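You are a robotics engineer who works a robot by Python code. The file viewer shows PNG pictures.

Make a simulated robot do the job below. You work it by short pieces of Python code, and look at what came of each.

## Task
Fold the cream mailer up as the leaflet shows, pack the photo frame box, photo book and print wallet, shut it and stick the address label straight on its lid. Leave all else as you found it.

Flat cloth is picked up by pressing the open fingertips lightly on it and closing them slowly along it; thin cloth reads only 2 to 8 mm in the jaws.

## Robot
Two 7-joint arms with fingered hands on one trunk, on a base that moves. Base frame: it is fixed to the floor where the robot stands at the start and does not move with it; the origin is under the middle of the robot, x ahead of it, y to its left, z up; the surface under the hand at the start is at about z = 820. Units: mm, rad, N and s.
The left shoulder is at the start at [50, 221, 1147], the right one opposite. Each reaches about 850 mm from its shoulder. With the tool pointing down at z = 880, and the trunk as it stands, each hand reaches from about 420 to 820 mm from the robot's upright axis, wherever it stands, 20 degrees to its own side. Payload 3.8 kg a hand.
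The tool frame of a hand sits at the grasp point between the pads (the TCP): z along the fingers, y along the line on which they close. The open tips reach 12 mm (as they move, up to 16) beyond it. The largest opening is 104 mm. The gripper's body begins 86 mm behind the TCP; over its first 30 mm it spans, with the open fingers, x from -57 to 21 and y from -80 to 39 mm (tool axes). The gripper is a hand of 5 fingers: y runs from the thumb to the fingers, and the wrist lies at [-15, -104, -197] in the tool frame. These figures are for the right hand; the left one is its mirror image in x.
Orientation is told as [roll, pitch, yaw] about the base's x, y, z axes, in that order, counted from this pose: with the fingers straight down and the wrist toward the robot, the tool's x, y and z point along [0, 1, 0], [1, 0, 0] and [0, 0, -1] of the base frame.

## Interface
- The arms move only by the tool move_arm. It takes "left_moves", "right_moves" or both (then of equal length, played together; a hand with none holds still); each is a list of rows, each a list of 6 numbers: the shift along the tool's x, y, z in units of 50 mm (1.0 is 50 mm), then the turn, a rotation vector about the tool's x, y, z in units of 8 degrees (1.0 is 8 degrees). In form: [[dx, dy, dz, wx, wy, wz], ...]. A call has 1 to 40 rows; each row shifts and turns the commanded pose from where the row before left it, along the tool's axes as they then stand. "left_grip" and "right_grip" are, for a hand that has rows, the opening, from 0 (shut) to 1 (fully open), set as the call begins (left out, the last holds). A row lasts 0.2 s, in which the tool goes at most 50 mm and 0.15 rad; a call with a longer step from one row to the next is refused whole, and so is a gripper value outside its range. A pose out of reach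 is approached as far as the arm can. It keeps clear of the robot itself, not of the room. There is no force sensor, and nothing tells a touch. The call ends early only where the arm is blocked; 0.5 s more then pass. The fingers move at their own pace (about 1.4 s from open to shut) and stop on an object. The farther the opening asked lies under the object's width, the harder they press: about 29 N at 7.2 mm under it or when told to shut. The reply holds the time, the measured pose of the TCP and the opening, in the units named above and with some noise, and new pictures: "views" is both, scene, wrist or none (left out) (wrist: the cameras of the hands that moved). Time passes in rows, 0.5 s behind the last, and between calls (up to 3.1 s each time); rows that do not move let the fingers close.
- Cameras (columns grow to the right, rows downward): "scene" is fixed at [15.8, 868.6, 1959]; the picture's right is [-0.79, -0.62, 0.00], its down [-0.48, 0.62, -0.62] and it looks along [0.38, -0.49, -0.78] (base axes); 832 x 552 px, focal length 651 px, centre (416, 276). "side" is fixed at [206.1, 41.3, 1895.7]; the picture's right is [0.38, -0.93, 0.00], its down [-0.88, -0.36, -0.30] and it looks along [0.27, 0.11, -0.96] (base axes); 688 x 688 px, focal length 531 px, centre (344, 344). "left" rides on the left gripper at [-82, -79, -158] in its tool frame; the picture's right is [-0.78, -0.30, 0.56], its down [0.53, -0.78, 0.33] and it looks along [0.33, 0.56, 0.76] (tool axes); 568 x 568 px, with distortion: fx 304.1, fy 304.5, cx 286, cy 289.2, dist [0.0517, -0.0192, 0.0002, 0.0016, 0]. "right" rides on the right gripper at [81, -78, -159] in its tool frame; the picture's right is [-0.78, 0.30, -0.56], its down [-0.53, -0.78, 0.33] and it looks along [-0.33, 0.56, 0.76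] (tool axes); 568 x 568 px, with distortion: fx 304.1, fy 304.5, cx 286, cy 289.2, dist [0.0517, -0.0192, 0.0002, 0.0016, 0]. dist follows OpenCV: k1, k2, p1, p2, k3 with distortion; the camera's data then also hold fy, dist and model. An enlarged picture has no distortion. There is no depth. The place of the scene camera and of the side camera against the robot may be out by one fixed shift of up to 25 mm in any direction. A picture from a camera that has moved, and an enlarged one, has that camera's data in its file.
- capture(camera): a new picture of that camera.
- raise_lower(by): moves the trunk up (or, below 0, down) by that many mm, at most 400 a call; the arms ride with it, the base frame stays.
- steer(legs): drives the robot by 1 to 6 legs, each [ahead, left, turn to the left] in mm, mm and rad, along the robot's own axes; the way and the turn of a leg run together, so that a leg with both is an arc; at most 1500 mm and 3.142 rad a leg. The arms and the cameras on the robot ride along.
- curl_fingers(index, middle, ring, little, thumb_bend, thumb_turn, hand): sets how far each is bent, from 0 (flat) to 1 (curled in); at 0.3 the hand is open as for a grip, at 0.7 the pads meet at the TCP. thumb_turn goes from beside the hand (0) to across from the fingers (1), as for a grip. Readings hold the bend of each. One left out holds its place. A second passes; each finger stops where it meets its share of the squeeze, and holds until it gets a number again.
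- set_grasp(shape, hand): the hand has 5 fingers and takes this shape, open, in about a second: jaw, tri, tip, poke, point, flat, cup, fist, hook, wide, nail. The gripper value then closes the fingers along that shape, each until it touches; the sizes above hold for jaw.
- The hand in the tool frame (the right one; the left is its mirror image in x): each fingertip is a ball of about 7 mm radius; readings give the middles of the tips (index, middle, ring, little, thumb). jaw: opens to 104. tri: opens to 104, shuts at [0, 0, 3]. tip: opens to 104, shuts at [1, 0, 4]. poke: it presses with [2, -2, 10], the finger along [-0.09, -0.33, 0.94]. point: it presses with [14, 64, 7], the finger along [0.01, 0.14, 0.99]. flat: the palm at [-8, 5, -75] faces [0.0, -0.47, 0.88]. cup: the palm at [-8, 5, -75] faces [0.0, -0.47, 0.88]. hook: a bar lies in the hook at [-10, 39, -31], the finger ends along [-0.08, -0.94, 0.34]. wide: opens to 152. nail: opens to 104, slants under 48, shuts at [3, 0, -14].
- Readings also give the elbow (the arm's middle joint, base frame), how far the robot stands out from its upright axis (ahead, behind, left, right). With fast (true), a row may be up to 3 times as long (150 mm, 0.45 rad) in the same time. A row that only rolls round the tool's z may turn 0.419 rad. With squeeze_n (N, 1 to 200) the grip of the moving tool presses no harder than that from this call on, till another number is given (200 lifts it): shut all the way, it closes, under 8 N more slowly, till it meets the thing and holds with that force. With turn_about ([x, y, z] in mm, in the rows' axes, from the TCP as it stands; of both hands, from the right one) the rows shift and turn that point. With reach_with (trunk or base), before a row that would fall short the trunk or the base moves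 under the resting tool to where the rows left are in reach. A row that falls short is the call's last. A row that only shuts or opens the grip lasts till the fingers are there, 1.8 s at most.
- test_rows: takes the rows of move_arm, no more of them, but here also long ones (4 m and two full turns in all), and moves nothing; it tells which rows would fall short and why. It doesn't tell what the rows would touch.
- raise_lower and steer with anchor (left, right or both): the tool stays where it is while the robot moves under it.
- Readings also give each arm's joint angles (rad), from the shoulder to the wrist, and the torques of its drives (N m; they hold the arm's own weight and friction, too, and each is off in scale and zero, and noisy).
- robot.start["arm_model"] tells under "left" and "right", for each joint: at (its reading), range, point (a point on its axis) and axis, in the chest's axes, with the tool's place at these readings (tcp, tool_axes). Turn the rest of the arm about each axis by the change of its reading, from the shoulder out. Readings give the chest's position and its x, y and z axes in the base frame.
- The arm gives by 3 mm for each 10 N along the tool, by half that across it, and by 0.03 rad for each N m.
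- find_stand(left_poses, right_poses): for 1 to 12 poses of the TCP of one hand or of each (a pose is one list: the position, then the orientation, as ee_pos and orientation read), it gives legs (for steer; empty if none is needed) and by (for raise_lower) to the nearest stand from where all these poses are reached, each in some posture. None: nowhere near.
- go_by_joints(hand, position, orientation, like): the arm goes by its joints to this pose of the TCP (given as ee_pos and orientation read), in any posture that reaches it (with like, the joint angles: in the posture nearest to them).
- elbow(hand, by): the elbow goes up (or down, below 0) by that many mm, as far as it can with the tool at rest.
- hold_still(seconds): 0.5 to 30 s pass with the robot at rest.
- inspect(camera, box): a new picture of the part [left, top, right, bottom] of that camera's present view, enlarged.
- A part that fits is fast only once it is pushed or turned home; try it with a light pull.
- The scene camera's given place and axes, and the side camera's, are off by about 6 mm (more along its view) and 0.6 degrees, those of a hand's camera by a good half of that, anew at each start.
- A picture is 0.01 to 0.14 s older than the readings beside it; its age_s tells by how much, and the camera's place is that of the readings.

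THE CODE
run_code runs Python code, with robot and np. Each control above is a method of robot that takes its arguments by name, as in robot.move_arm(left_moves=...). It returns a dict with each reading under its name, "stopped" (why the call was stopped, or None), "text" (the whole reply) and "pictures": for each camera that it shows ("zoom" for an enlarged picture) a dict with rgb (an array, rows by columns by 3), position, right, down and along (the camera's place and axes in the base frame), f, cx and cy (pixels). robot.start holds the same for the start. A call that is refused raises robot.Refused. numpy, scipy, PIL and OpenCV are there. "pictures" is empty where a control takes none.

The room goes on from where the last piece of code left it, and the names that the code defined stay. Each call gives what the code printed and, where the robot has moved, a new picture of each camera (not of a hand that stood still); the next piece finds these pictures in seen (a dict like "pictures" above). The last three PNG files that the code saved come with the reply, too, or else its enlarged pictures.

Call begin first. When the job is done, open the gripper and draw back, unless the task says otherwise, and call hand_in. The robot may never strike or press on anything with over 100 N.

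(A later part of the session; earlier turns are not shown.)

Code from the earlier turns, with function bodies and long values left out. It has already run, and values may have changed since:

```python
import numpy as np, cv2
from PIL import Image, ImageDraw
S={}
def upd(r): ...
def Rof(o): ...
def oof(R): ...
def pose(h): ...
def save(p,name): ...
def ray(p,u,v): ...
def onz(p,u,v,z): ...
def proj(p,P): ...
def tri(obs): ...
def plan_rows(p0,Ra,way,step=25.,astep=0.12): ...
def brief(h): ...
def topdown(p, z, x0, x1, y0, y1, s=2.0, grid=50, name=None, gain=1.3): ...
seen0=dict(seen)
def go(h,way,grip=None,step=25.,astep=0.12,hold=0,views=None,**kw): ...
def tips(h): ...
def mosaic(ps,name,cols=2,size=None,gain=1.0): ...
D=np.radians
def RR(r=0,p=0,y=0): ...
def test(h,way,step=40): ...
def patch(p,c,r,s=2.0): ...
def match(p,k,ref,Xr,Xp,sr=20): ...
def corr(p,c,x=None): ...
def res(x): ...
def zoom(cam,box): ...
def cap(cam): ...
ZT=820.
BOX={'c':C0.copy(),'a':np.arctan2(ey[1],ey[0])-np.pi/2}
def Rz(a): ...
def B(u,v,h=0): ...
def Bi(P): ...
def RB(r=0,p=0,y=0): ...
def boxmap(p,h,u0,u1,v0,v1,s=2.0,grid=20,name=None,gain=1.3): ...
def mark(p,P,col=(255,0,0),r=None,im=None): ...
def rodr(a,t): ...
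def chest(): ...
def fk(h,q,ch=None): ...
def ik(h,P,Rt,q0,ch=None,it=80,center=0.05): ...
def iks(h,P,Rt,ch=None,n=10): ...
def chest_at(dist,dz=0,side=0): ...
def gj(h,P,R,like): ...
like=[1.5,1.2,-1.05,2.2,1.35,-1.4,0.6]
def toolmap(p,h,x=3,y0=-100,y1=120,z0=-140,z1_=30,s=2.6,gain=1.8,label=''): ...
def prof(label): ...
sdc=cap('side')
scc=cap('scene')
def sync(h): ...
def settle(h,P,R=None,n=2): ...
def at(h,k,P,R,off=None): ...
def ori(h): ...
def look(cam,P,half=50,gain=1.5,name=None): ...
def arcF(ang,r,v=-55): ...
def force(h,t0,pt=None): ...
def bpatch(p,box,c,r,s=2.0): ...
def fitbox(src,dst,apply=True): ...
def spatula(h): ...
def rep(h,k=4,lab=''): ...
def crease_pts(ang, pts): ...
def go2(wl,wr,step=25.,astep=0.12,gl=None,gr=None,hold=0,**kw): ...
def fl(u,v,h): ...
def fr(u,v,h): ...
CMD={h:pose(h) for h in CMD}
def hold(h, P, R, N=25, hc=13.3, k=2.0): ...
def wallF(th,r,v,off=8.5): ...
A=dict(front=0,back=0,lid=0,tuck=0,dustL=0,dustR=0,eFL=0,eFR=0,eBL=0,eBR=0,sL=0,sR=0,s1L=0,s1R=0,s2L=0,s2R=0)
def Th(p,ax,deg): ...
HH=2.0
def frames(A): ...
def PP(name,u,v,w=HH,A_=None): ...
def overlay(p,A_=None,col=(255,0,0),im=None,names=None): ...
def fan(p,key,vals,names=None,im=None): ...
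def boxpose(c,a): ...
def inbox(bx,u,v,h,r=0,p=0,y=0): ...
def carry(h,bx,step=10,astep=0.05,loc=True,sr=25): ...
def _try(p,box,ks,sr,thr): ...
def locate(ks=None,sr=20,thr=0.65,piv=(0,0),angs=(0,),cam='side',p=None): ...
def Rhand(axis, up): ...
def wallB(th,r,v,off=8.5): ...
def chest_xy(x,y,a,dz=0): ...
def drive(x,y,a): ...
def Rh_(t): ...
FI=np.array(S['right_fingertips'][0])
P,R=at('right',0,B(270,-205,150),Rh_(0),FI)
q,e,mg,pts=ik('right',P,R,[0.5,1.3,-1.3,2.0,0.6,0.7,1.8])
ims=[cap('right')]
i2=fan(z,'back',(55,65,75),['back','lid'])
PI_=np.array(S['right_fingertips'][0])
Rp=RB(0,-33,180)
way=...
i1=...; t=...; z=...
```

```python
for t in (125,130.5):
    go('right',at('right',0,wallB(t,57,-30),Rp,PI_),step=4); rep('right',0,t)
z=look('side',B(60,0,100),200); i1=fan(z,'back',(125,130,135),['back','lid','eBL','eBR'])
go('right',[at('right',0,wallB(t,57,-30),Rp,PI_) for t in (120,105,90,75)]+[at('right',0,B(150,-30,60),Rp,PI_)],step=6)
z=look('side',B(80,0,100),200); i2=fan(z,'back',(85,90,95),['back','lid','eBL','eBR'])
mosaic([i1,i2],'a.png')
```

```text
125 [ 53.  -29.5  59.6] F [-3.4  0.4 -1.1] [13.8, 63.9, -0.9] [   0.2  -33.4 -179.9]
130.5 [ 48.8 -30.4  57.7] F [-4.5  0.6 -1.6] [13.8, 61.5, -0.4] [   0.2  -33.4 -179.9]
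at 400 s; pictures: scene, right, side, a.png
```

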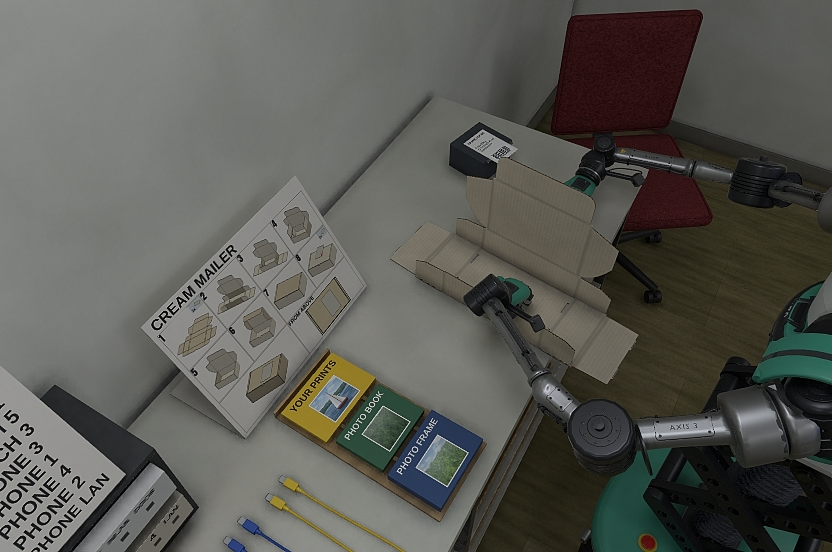

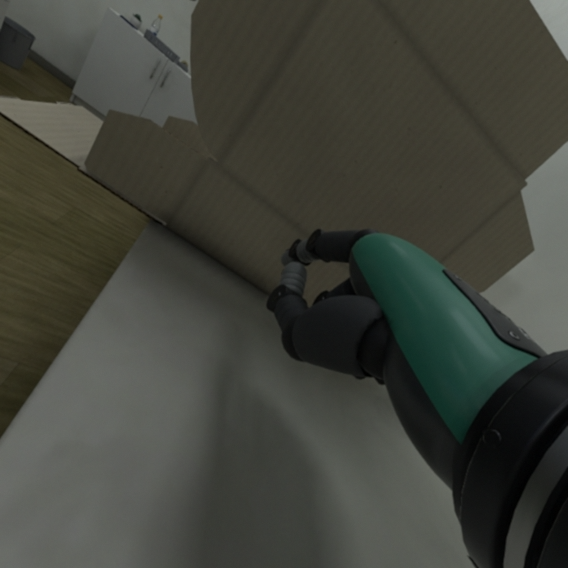

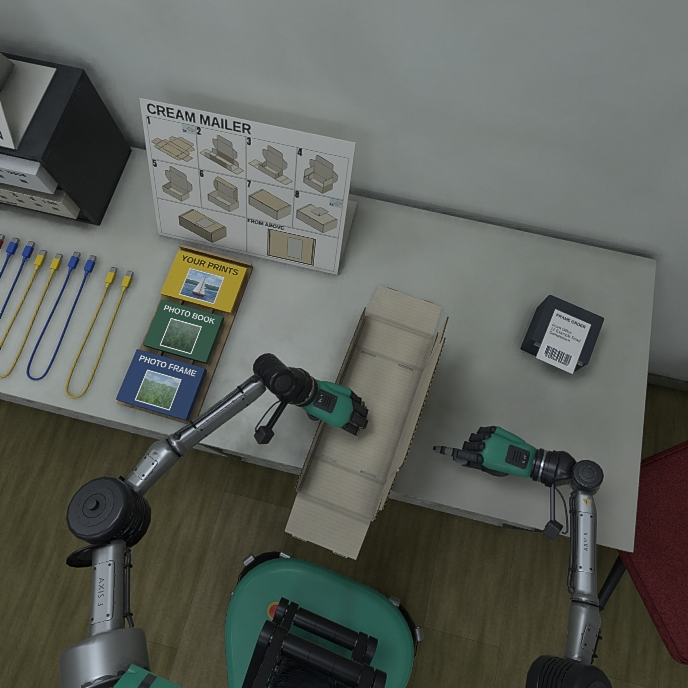

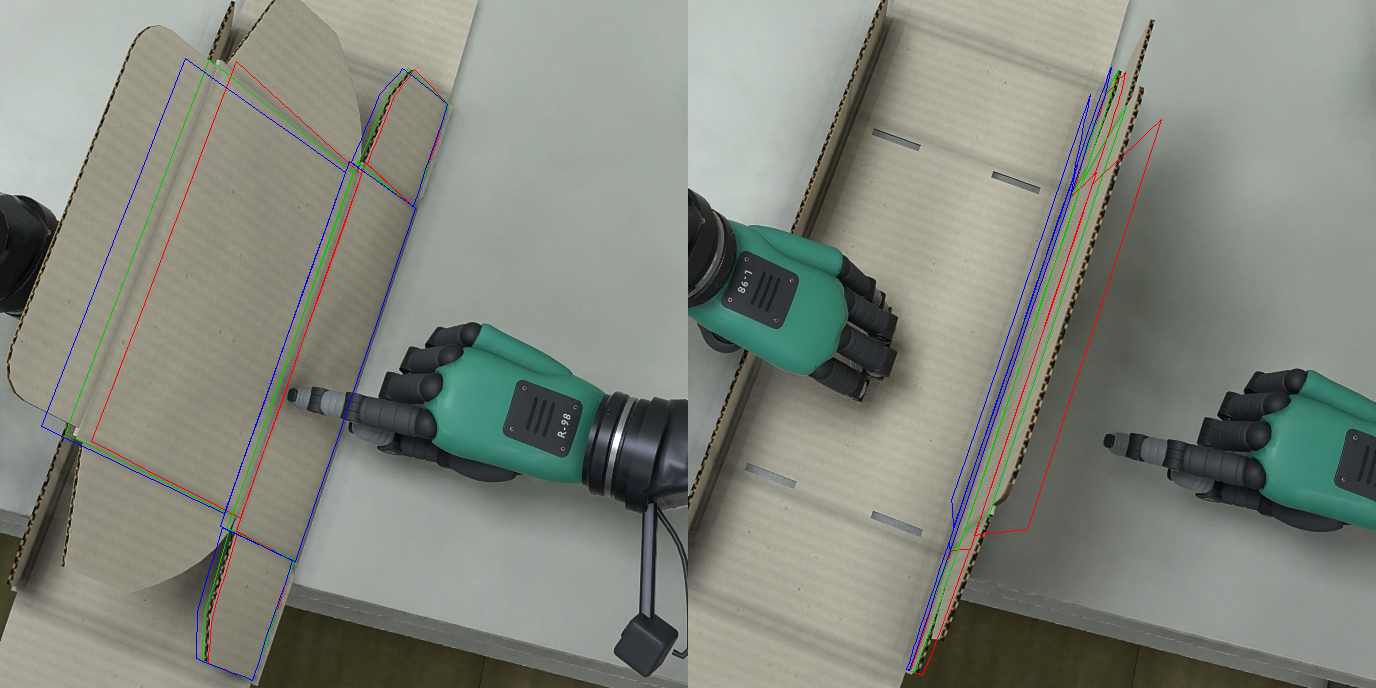

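```python
A['back']=89.5
KS=[0,1,2,3,9,10,11,12]
go('right',[at('right',0,B(260,-60,130),Rp,PI_),([330,-380,1050],RR(0,-20,50))],step=25)
go('left',(B(-61,-40,45),None),step=10)
go('left',(B(-70,-40,48),None),grip=0.42); go('left',(B(-78,25,48),None),step=15)
p=locate(); settle('left',B(-78,25,48),RB())
go('left',(CMD['left'][0],None),grip=0.0,hold=2); print(S['left_width'],S['left_fingertips'])
p=locate(piv=(-79,25),angs=(0,4,8,-4))
for b in (boxpose((385,60),-70),boxpose((370,50),-45)):
    if not carry('left',b,loc=False): break
    p=locate(piv=(-79,25),angs=(0,-4,-8,-12,-16,-20,4)); print(ori('left'),S['left_fingertips'][:3])
    if p is None: break
save(overlay(cap('side')),'a.png')
```

```text
locate n 7 moved [-0.1  0.3] turn 0.0 -> [400.4  72.1] -88.63
0.0 [[-4.6, 3.6, 2.9], [12.4, 1.1, 4.0], [26.1, -1.1, -0.5], [42.9, 1.9, -12.7], [-1.0, -8.9, 2.7]]
locate n 7 moved [15.7 -1.8] turn 11.5 -> [416.2  70.3] -77.14
locate n 7 moved [1.6 0.4] turn 1.1 -> [386.6  60.4] -68.89
[  0.1  -0.2 -12.4] [[-5.8, 4.2, 3.6], [10.4, 0.8, 3.9], [26.8, -1.6, -0.2]]
locate n 7 moved [-4.5 -1.6] turn -2.0 -> [365.5  48.4] -47.00
[  0.1  -0.4 -10.6] [[-5.8, 4.2, 3.6], [10.1, 1.3, 4.5], [27.0, -0.2, -0.3]]
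at 415 s; pictures: scene, right, left, side, a.png
```

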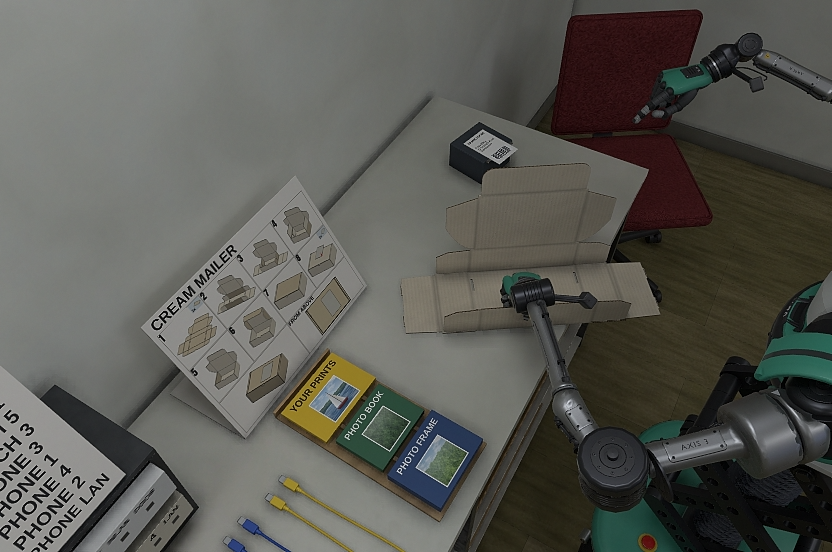

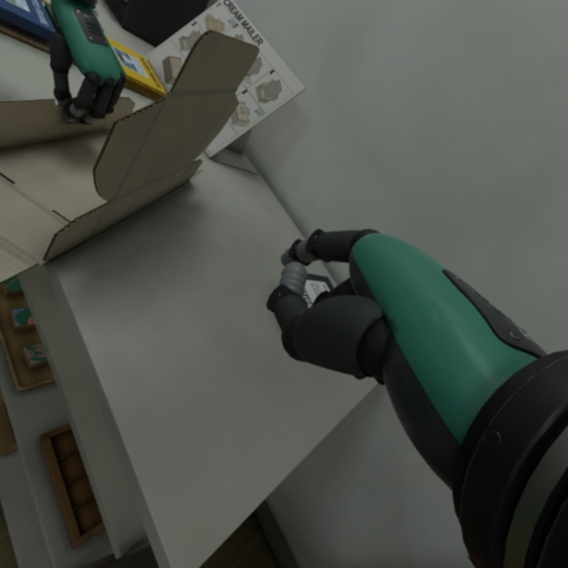

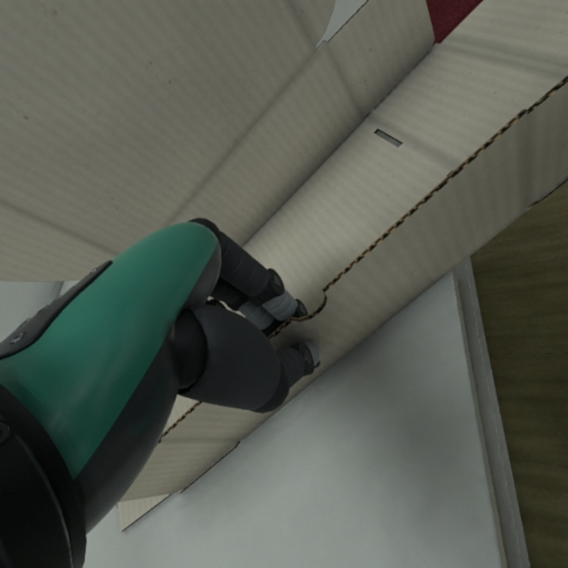

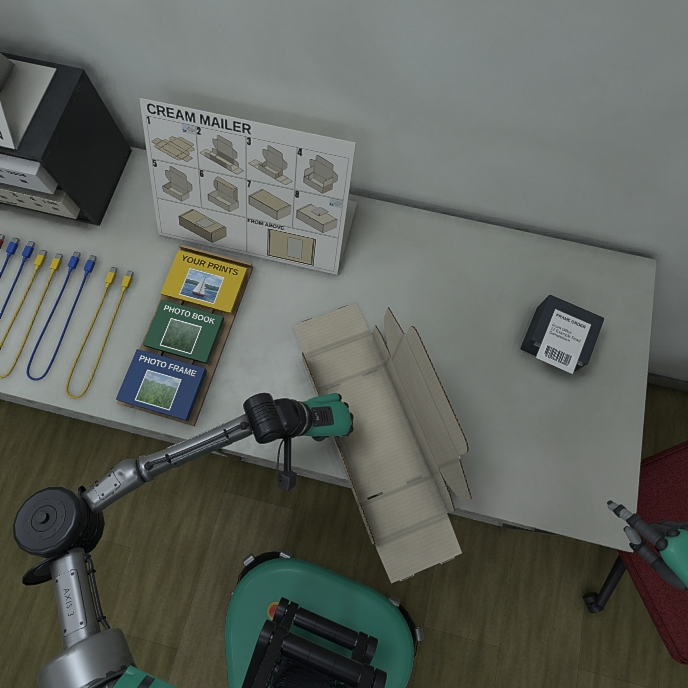

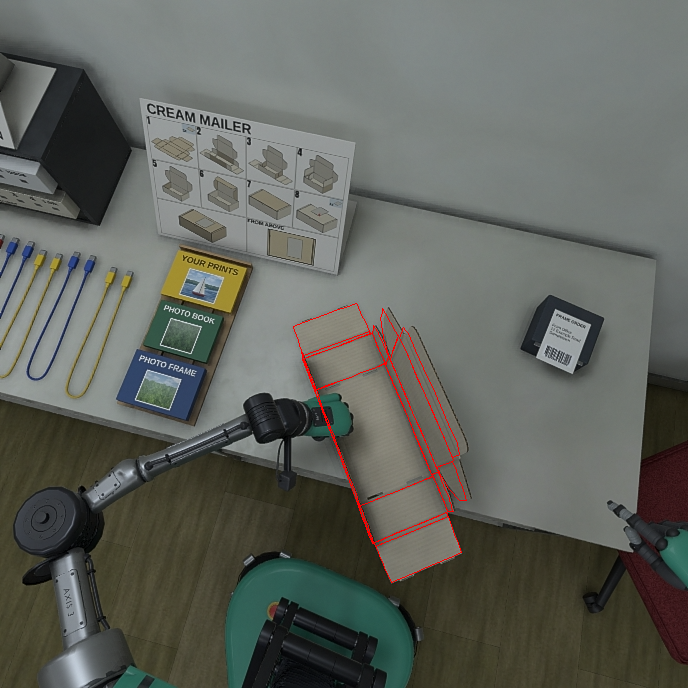

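```python
for b in (boxpose((360,30),-20),boxpose((340,15),5),boxpose((322,10),6.8)):
    if not carry('left',b,loc=False): break
    p=locate(piv=(-79,25),angs=(0,-4,-8,4)); print(ori('left'),S['left_fingertips'][:3])
    if p is None: break
go('left',(CMD['left'][0],None),grip=0.45,hold=2)
go('left',[(CMD['left'][0]+[0,0,100],None),(B(-60,300,200),RB(0,0,-20))],step=25)
p=locate(piv=(-79,25),angs=(0,-4,-8,4))
boxmap(cap('side'),1,-200,250,-400,450,1.4,name='a.png',grid=50)
```

```text
locate n 8 moved [ 0.4 -0.6] turn -1.4 -> [360.4  29.4] -21.39
[ 0.2 -0.5 -9. ] [[-5.8, 4.2, 3.6], [10.1, 1.3, 4.5], [27.0, -0.2, -0.3]]
locate n 6 moved [-1.1  1.1] turn 0.3 -> [338.9  16.1] 5.35
[ 0.  -0.4 -9.5] [[-5.8, 4.2, 3.6], [10.7, 2.6, 3.6], [28.5, -1.2, 0.1]]
locate n 6 moved [1.3 4.4] turn 3.1 -> [323.3  14.4] 9.89
[ -0.1  -0.5 -12.4] [[-5.5, 5.3, 3.6], [10.1, 1.6, 4.2], [28.5, -1.2, 0.1]]
locate n 6 moved [0.2 0.3] turn -0.1 -> [323.5  14.7] 9.83
at 427 s; pictures: scene, left, side, a.png
```

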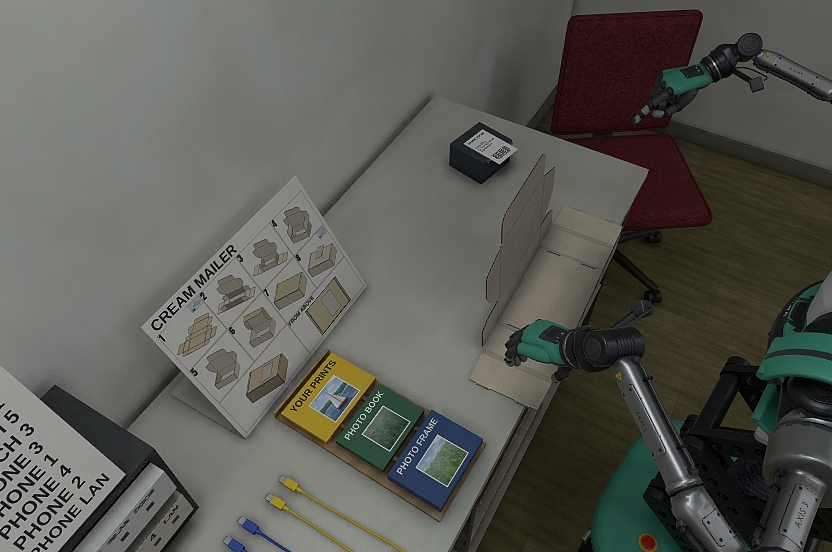

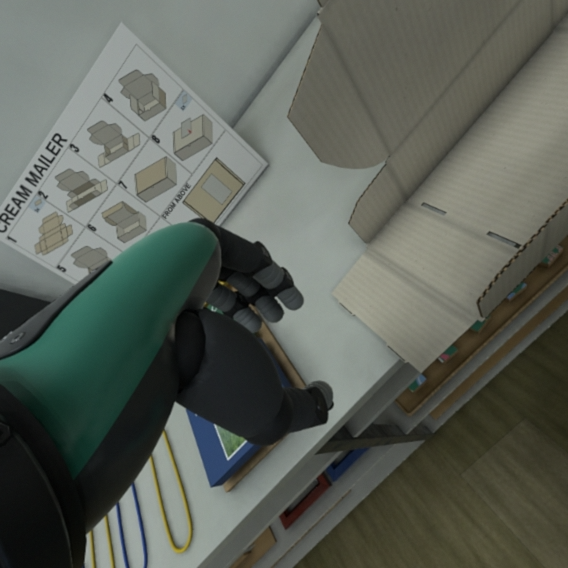

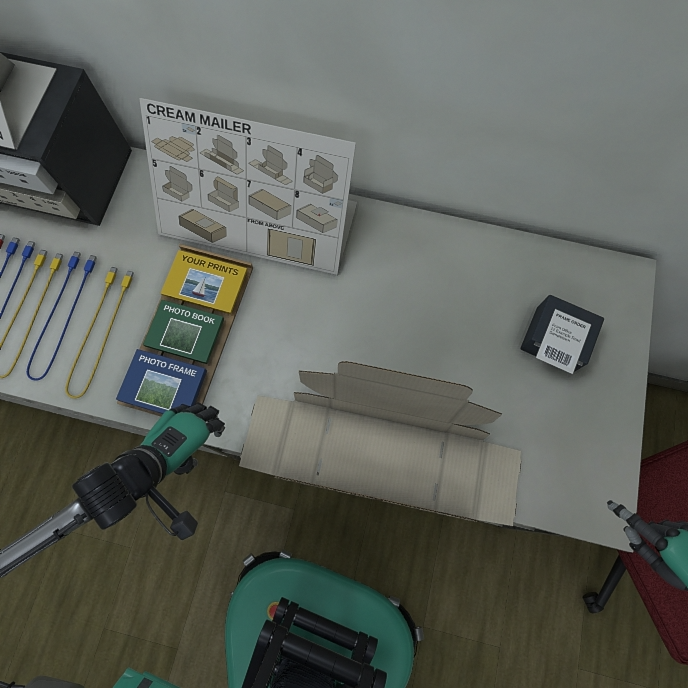

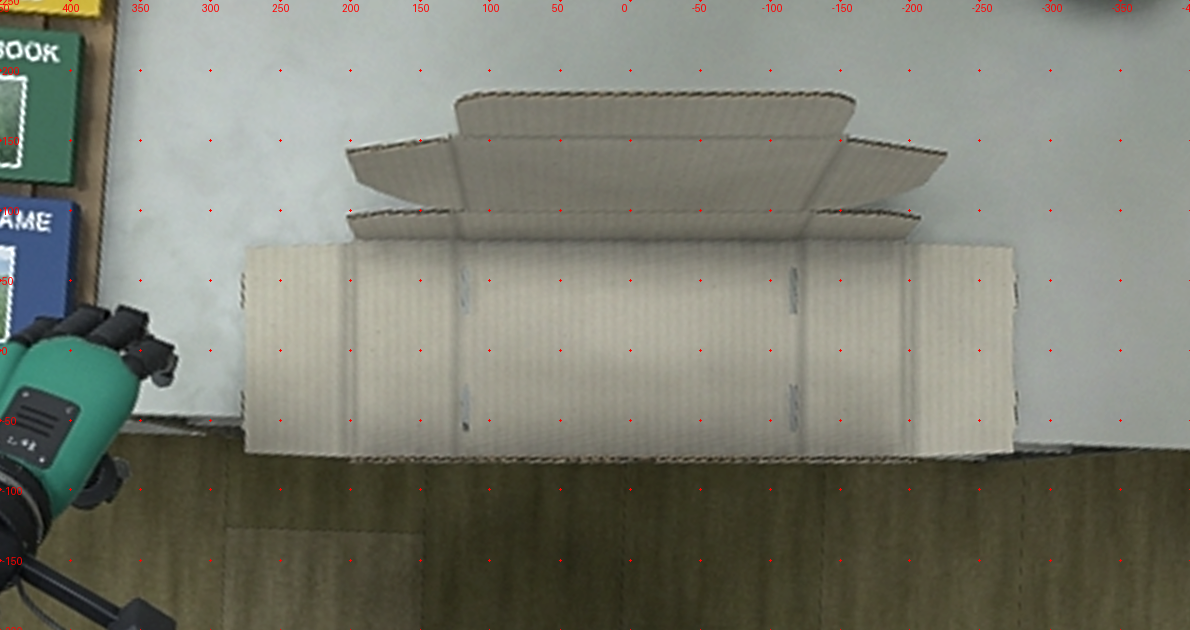

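```python
print('castors',onz(sdc,595,603,30),onz(scc,652,297,30),onz(scc,655,238,30),'seat',onz(sdc,640,455,480),onz(sdc,620,560,480),onz(sdc,660,660,480))
print('backrest',tri([(scc,552,130),(corr(seen0['scene'],'scene'),552,130)])[0] if False else onz(scc,567,15,950),onz(scc,702,10,950))
print(B(-560,0))
go('right',([250,-330,1050],RR(0,0,20)),step=30)
go('left',(B(-20,280,200),RB(0,0,-30)),step=30)
q=B(-560,10); drive(q[0],q[1],9.8)
print(brief('left'),brief('right'),S['left_joint angles'],S['right_joint angles'])
```

```text
castors [ 235.2 -811.    30. ] [ 232.9 -800.8   30. ] [  352.3 -1079.9    30. ] seat [ 621.7 -629.3  480. ] [ 347.9 -639.3  480. ] [ 165.4 -778.2  480. ]
backrest [ 785.5 -809.5  950. ] [  484.  -1078.9   950. ]
[-228.2  -80.9  820. ]
drive None [-235.0, -75.9, 0.177]
left [ 164.2  301.  1020. ] ori [ 0.  -0.3 -9.9] w 46.2 right [ 267.1 -305.5 1049.1] ori [ 0.3  0.2 30.3] w 0.0 [1.375, 1.555, -1.031, 2.159, 1.508, -1.117, 0.288] [0.243, 2.375, -0.188, 2.124, -0.764, 0.524, 3.0]
at 432 s; pictures: scene, right, left, side
```

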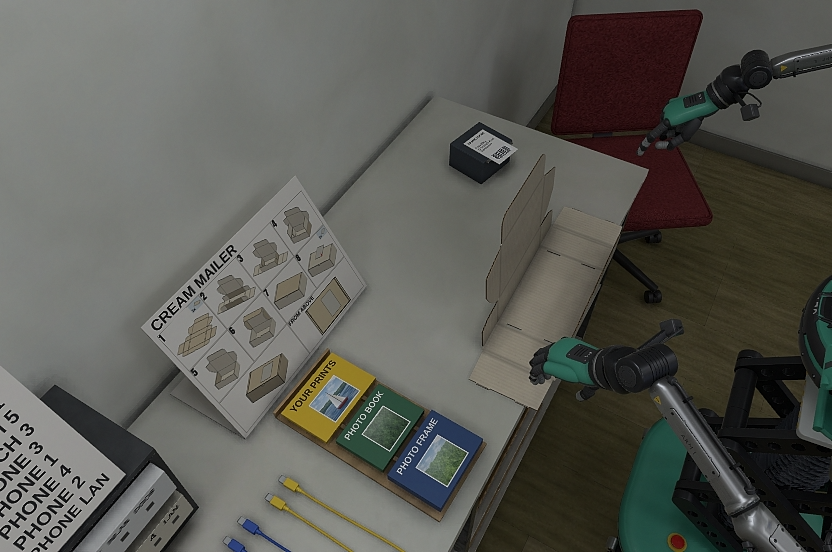

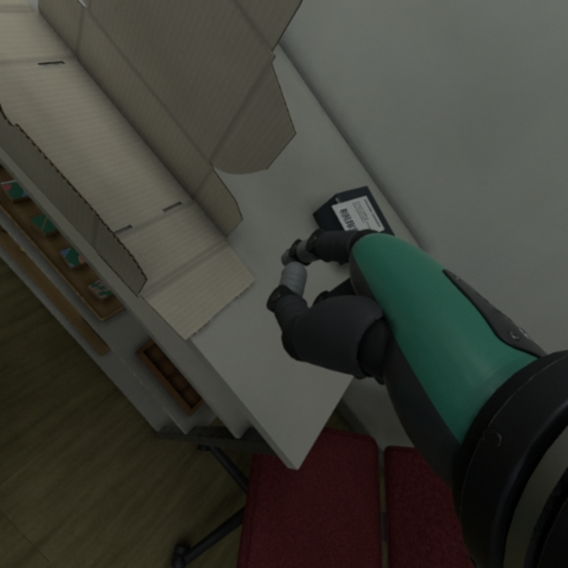

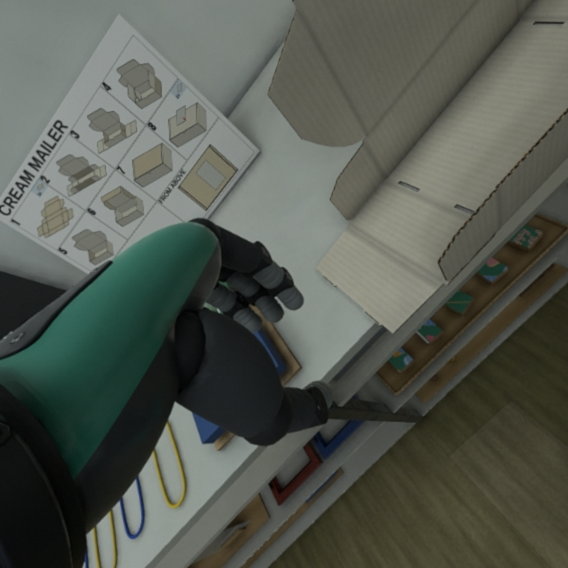

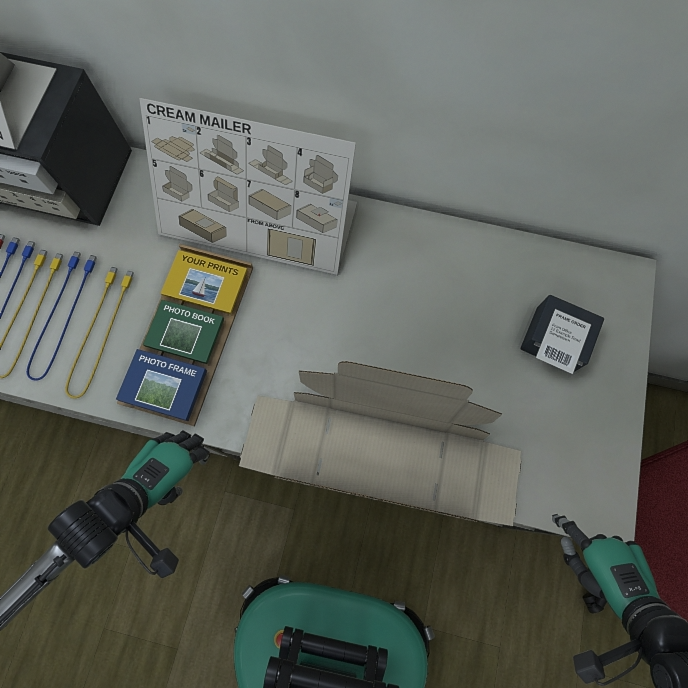

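```python
def jpath(h,P,R,like,show=True):
    q,e,mg,pts=ik(h,P,R,like); q0=np.array(S[h+'_joint angles']); out=[]
    for t in np.linspace(0,1,9):
        p_,R_,pts,_=fk(h,q0+(q-q0)*t); out.append(np.r_[Bi(p_),Bi(p_+R_@[0,70,0]),Bi(pts[5])])
    if show: print(np.round(q,2),round(e,1),round(mg,2)); print(np.array(out).round(0))
    return q
P,R=B(-90,-330,260),RB(0,0,20)
q=jpath('right',P,R,like)
```

```text
[ 1.4  1.5 -0.9  2.   1.6 -1.3  0.2] 0.0 0.53
[[-109. -304.  229.  -44. -280.  229. -201. -356.  427.]
 [ -65. -299.  293.   -4. -276.  319. -214. -385.  437.]
 [ -30. -329.  359.   21. -315.  404. -224. -407.  440.]
 [ -12. -382.  400.   32. -381.  455. -228. -422.  439.]
 [  -6. -434.  402.   35. -445.  457. -227. -429.  436.]
 [  -9. -460.  368.   38. -478.  416. -220. -429.  435.]
 [ -21. -445.  318.   37. -461.  353. -210. -420.  437.]
 [ -47. -394.  278.   21. -397.  294. -196. -403.  444.]
 [ -90. -330.  260.  -24. -306.  260. -183. -380.  457.]]
at 432 s; pictures: none, as the robot has not moved
```

```python
gj('right',P,R,q)
RL=RB(0,0,-90)
go('left',[(B(-30,240,170),RL),(B(-12,45,150),RL)],grip=1.0,step=25)
p=locate()
RL=RB(0,0,-90)
tl=hold('left',B(-12,45),RL,16)
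def earP(front,s,phi,r=55,h=50,off=8.5):
    f=-1 if front else 1
    # ear direction and its outer normal
    d=np.array([-f*np.sin(D(phi)),s*np.cos(D(phi))]); n=np.array([f*np.cos(D(phi)),s*np.sin(D(phi))])
    q=np.array([f*79,s*120])+r*d+off*n
    return B(q[0],q[1],h)
PI_=np.array(S['right_fingertips'][0]); print(PI_)
def earR(front,s,phi): return RB(0,5,-s*((30+60*min(phi,110)/110) if front else 15))
def earway(h,front,s,phis,**k): 
    t=np.array(S[h+'_fingertips'][0]); return [at(h,0,earP(front,s,f,**k),earR(front,s,f),t) for f in phis]
pre=[at('right',0,earP(1,-1,-20,h=130),earR(1,-1,0),PI_),at('right',0,earP(1,-1,-12),earR(1,-1,0),PI_)]
print(test('right',pre+earway('right',1,-1,(0,60,130)))[:200])
go('right',pre,step=20); settle('right',*pre[-1]); t0=S['right_joint torques']
go('right',earway('right',1,-1,range(0,91,15)),step=10); rep('right',0)
i1=fan(look('side',B(-40,-120,40),90),'eFR',(80,90,100))
go('right',earway('right',1,-1,(100,110,120,128)),step=8); rep('right',0)
i2=fan(look('side',B(-40,-120,40),90),'eFR',(120,130,140))
go('right',earway('right',1,-1,(115,100,85,65)),step=10); go('right',(CMD['right'][0]+[0,0,70],None))
go('right',(B(-60,-280,160),RB(0,0,30)))
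i3=fan(look('side',B(-40,-120,40),90),'eFR',(80,90,100))
mosaic([i1,i2,i3],'a.png',cols=3)
```

```text
right [ 291.6 -325.7 1080. ] ori [ 0.1  0.  29.7] w 0.0 [1.218, 1.485, -0.702, 1.984, 1.595, -1.304, 0.157] [-48.3, -559.4, 1154.3]
locate n 4 moved [0. 0.] turn 0.0 -> [323.5  14.7] 9.83
hold left cmd 5.7 [  0.1  -1.6 -14.5] [ 9.3  9.6 13.1 31.9  8.8]
[13.4 63.1  0.3]
every row is in reach
right fingertips at the last pose, as now bent (base frame): [[308.0, -81.0, 870.0], [342.0, -140.0, 934.0], [357.0, -140.0, 938.0], [369.0, -138.0, 942.0], [309.0, -111.0, 899.0
 [ -27.9 -132.5   51.2] F [3.4 7.6 6.1] [14.9, 62.2, 0.1] [ 0.3  4.8 80.1]
 [-28.6 -90.   51.8] F [-0.1  1.2  8.4] [12.5, 65.8, -1.0] [ 0.1  5.  90.4]
at 460 s; pictures: scene, right, left, side
```

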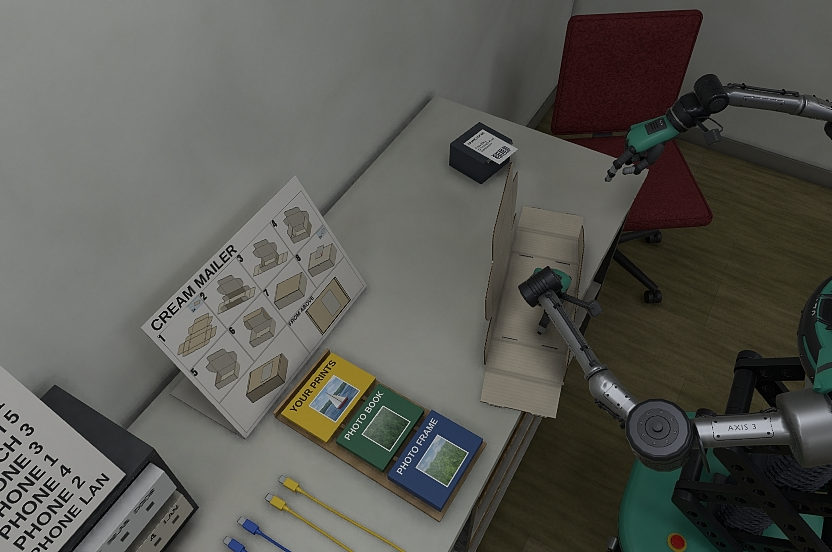

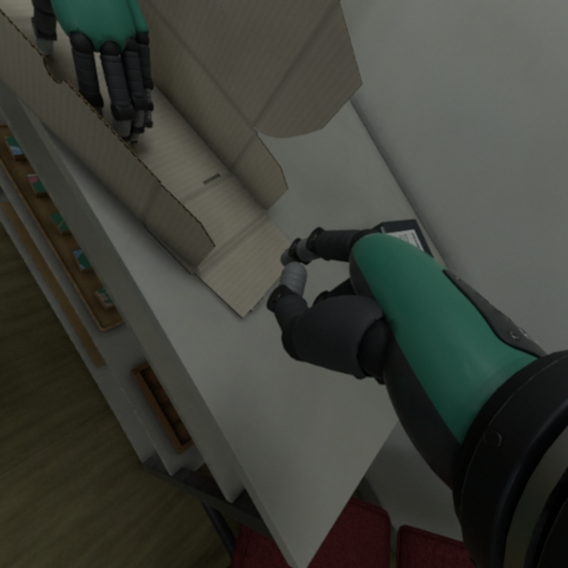

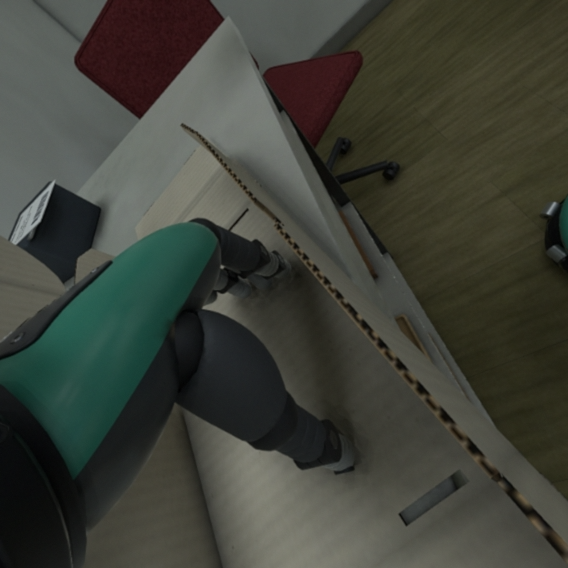

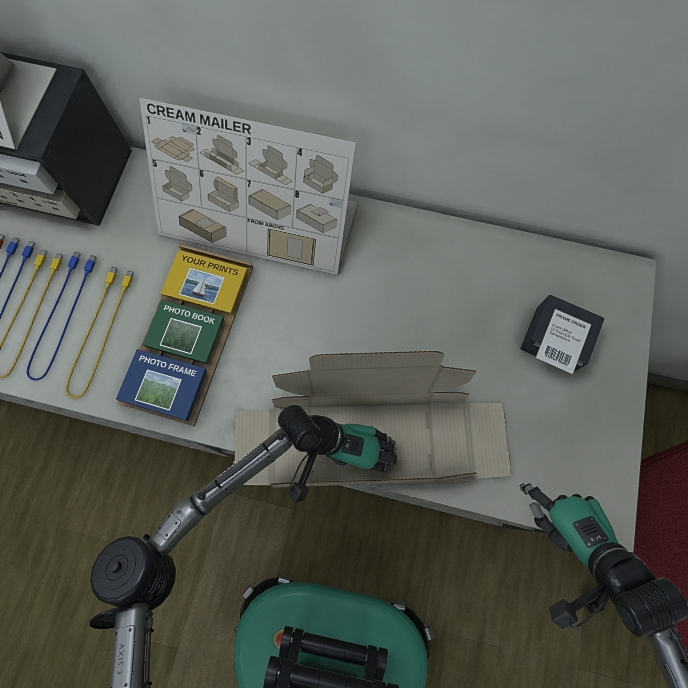

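View /workdir/runs/start0/a.png

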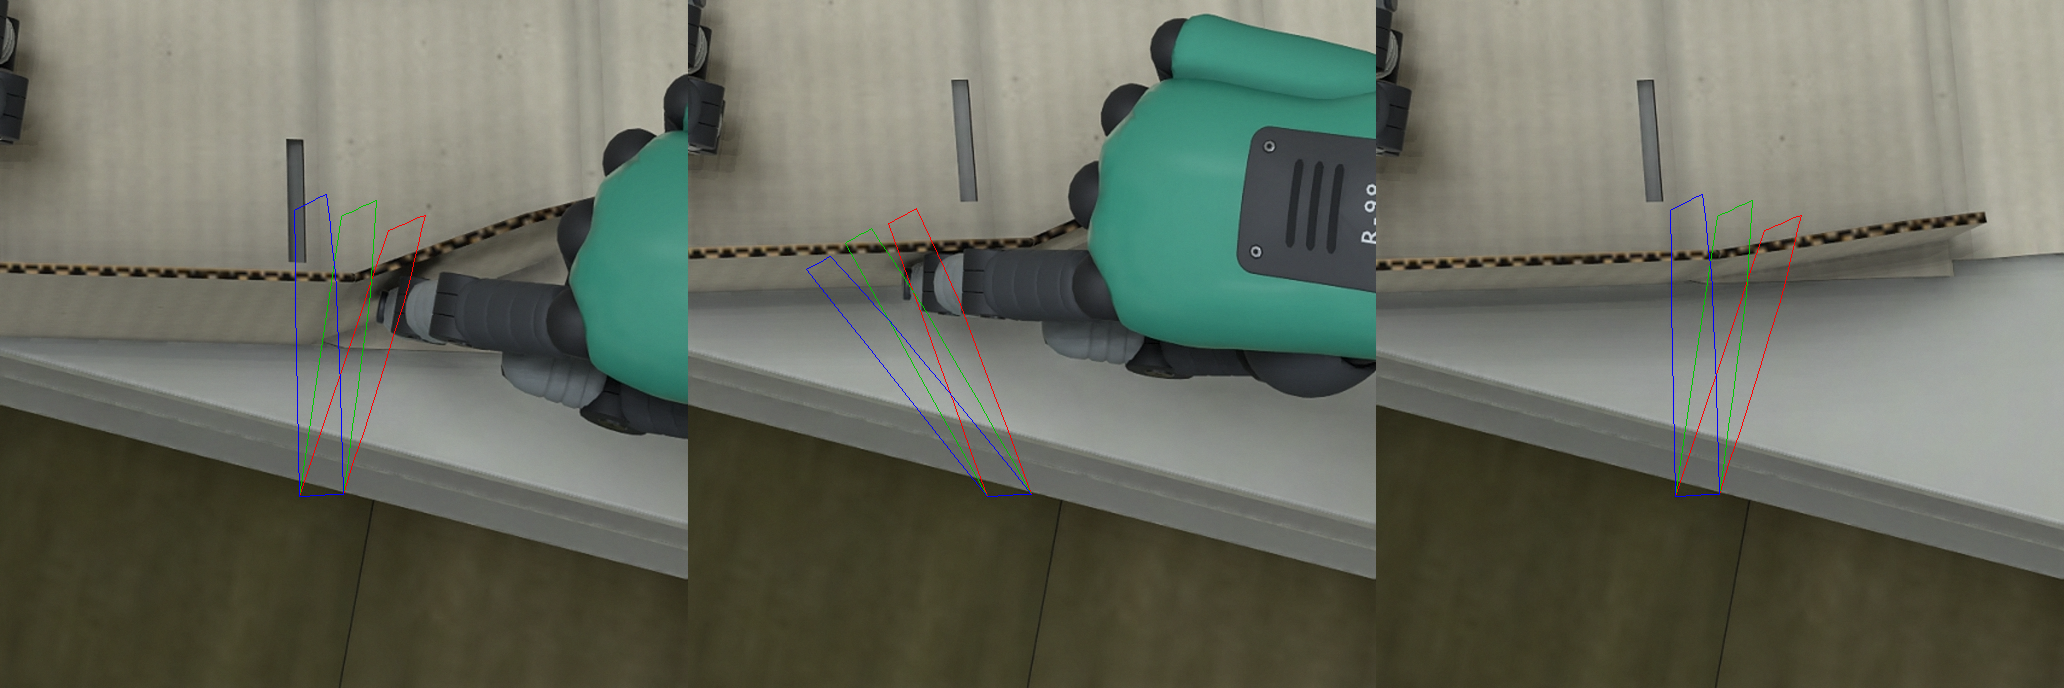

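```python
go('left',(CMD['left'][0]+[0,0,30],None),step=8)
go('left',(CMD['left'][0]+[0,0,110],None),step=20)
go('left',(B(-110,200,170),RB(0,0,-20)),grip=0.42,step=25)
p=locate(piv=(0,60),angs=(8,12,16,20),sr=25)
A['eFR']=8
save(overlay(look('side',B(0,0,0),330)),'a.png')
print(Bi([S['robot x, y, heading'][0],S['robot x, y, heading'][1],0]))
```

```text
locate n 7 moved [21.2 28.9] turn 13.7 -> [344.8  43.6] 23.49
[-579.3  121.6 -820. ]
at 468 s; pictures: scene, left, side, a.png
```

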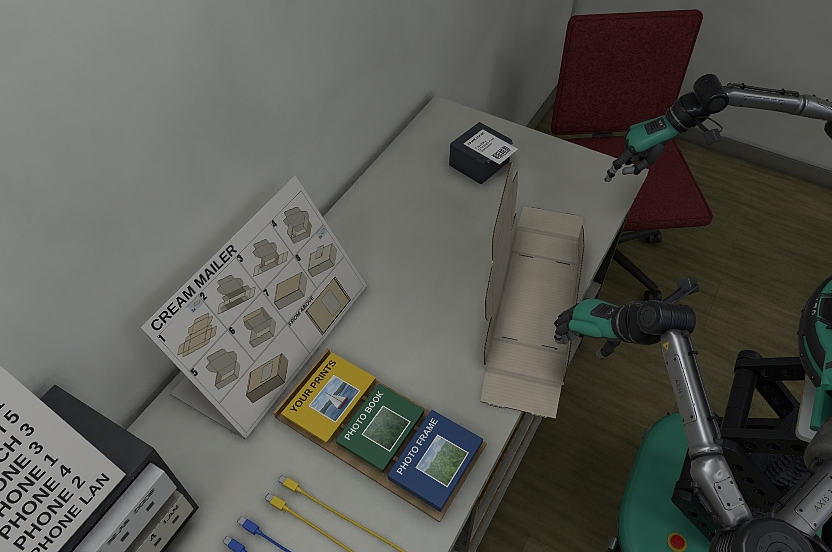

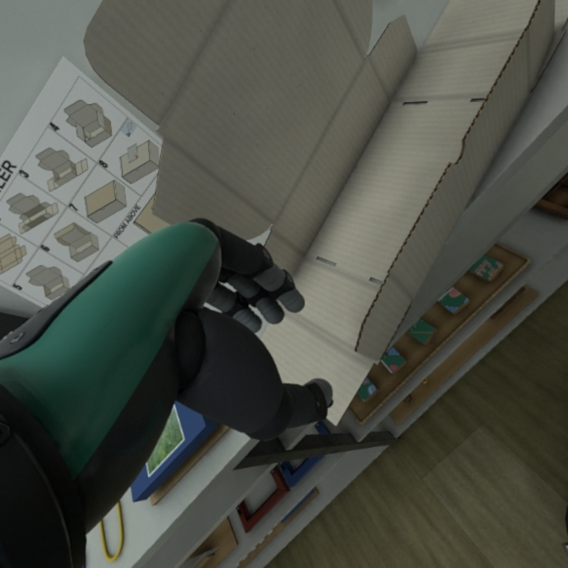

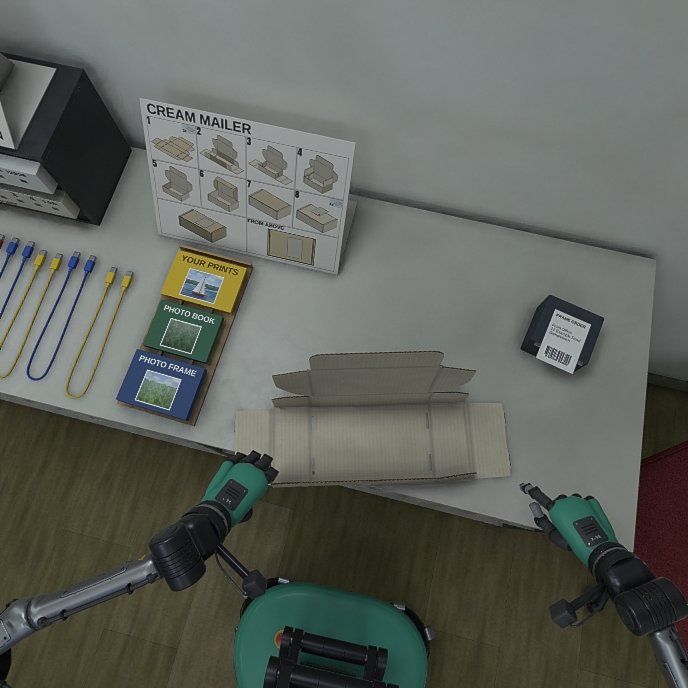

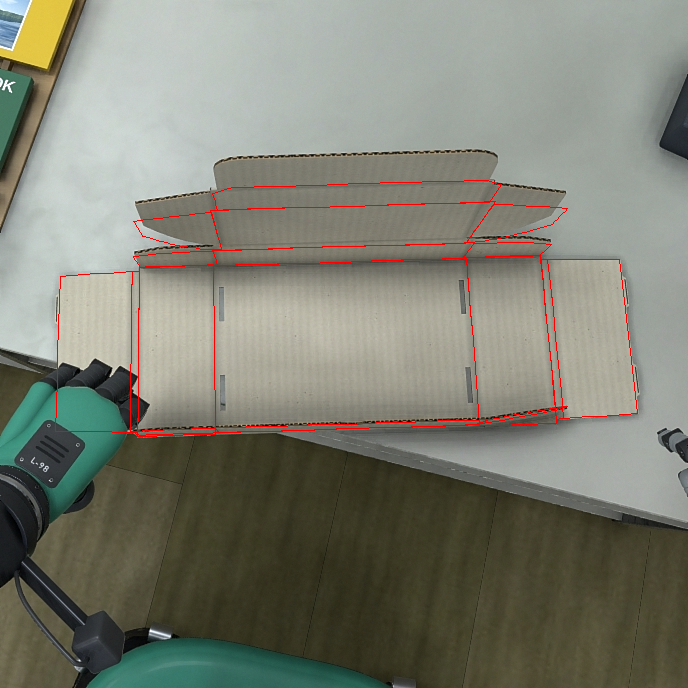

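```python
EDGE={'front':('front',[(-152,v) for v in list(range(-110,-15,4))+list(range(15,110,4))]),'back':('tuck',[(373,v) for v in range(-85,86,4)]),'lid':('tuck',[(373,v) for v in range(-85,86,4)]),'tuck':('tuck',[(373,v) for v in range(-85,86,4)])}
for s,n in ((1,'L'),(-1,'R')):
    EDGE['eF'+n]=('eF'+n,[(-(150-4*(v-120)/50),s*v) for v in range(140,171,2)]+[(-(146-12*(v-170)/25),s*v) for v in range(172,195,2)])
    EDGE['eB'+n]=('eB'+n,[((150-4*(v-120)/50),s*v) for v in range(140,171,2)]+[((146-12*(v-170)/25),s*v) for v in range(172,195,2)])
    for k in ('s','s1','s2'): EDGE[k+n]=('s2'+n,[(u,s*273.5) for u in range(-70,71,3)])
    EDGE['dust'+n]=('dust'+n,[(299-22*(v-112)/64,s*v) for v in range(130,176,2)])
EDGE['backE']=('eBL',EDGE['eBL'][1])
def meas(p,key,lo,hi,edge=None,setit=True):
    g=np.asarray(p['rgb']).astype(np.float32).mean(2); g=cv2.GaussianBlur(g,(0,0),1.2); g=g/(cv2.GaussianBlur(g,(0,0),9)+1)
    nm,pts=EDGE[edge or key]; vals=np.arange(lo,hi+.01,0.5); sc=[]
    Q=np.array([[u,v,HH,1.] for u,v in pts])
    for a_ in vals:
        P=(Q@frames({**A,key:a_})[nm].T)[:,:3]@Rz(BOX['a']).T+np.r_[BOX['c'],ZT]
        uv=proj(p,P).astype(np.float32)
        sc.append(np.mean(np.minimum(cv2.remap(g,uv[:,:1],uv[:,1:],cv2.INTER_LINEAR,borderValue=1),1.05)))
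    i=int(np.argmin(sc)); print(key,vals[i],'score %.2f'%sc[i],end='; ')
    if setit and sc[i]<0.9: A[key]=float(vals[i])
    return vals[i]
z=look('side',B(30,0,100),250,gain=1); zs=look('scene',B(30,0,100),250,gain=1)
for p in (z,zs):
    meas(p,'front',70,110); meas(p,'back',70,110,'backE'); meas(p,'back',70,110); meas(p,'eFR',-10,40); print()
mosaic([overlay(z),overlay(zs)],'a.png',gain=1.4)
```

```text
front 92.0 score 0.67; back 85.0 score 0.61; back 85.0 score 0.62; eFR 7.0 score 0.60; 
front 92.0 score 0.79; back 84.5 score 0.63; back 85.0 score 0.77; eFR 7.5 score 0.57;
at 468 s; pictures: a.png
```

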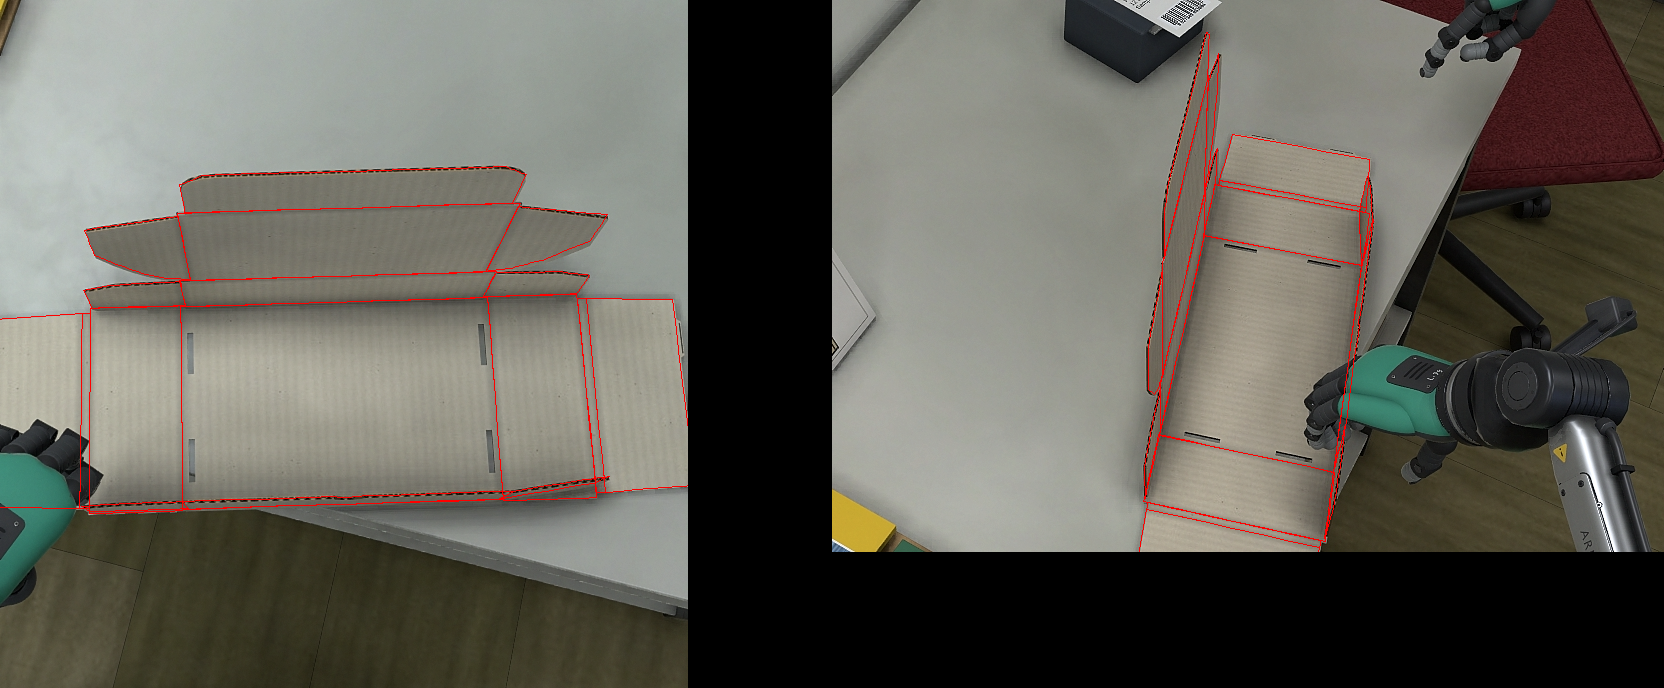

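```python
upd(robot.hold_still(seconds=30))
z=look('side',B(30,0,100),250,gain=1)
meas(z,'front',70,110); meas(z,'back',70,110); meas(z,'eFR',-10,40)
Image.new('RGB',(8,8)).save('a.png')
```

```text
front 92.0 score 0.66; back 85.0 score 0.61; eFR 7.0 score 0.60;
at 498 s; pictures: scene, side, a.png
```

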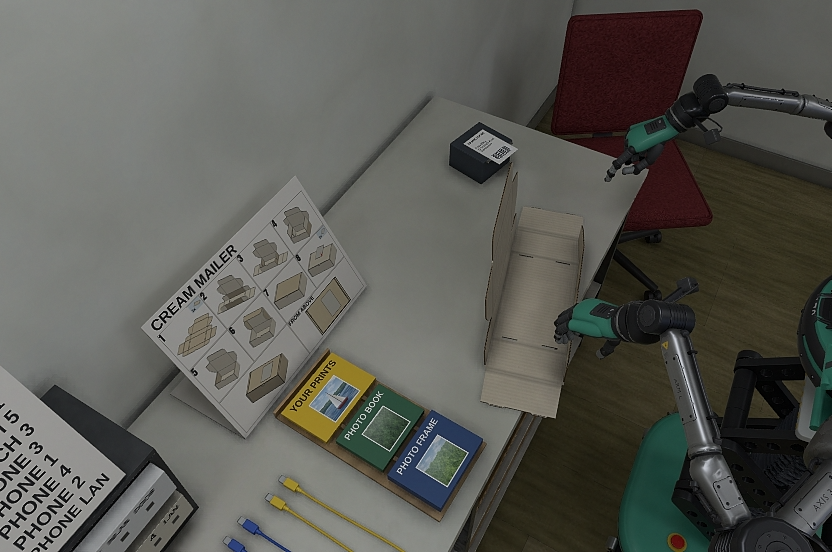

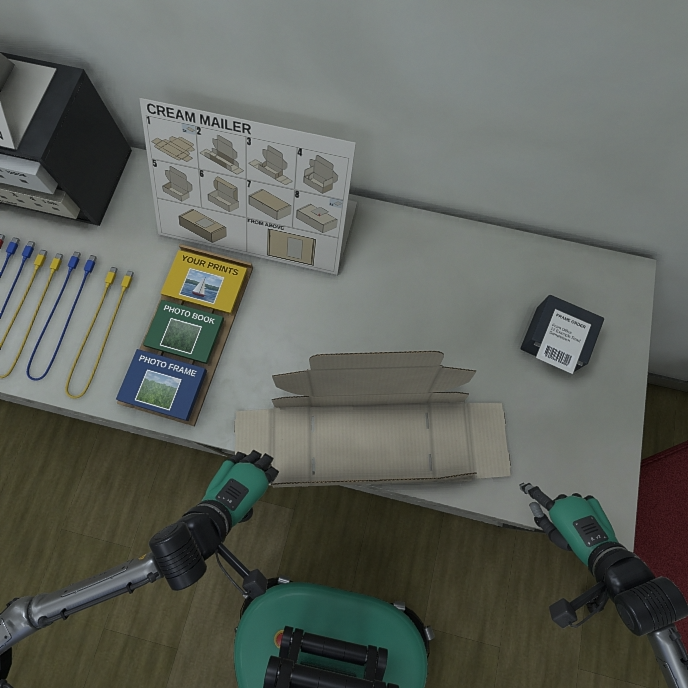

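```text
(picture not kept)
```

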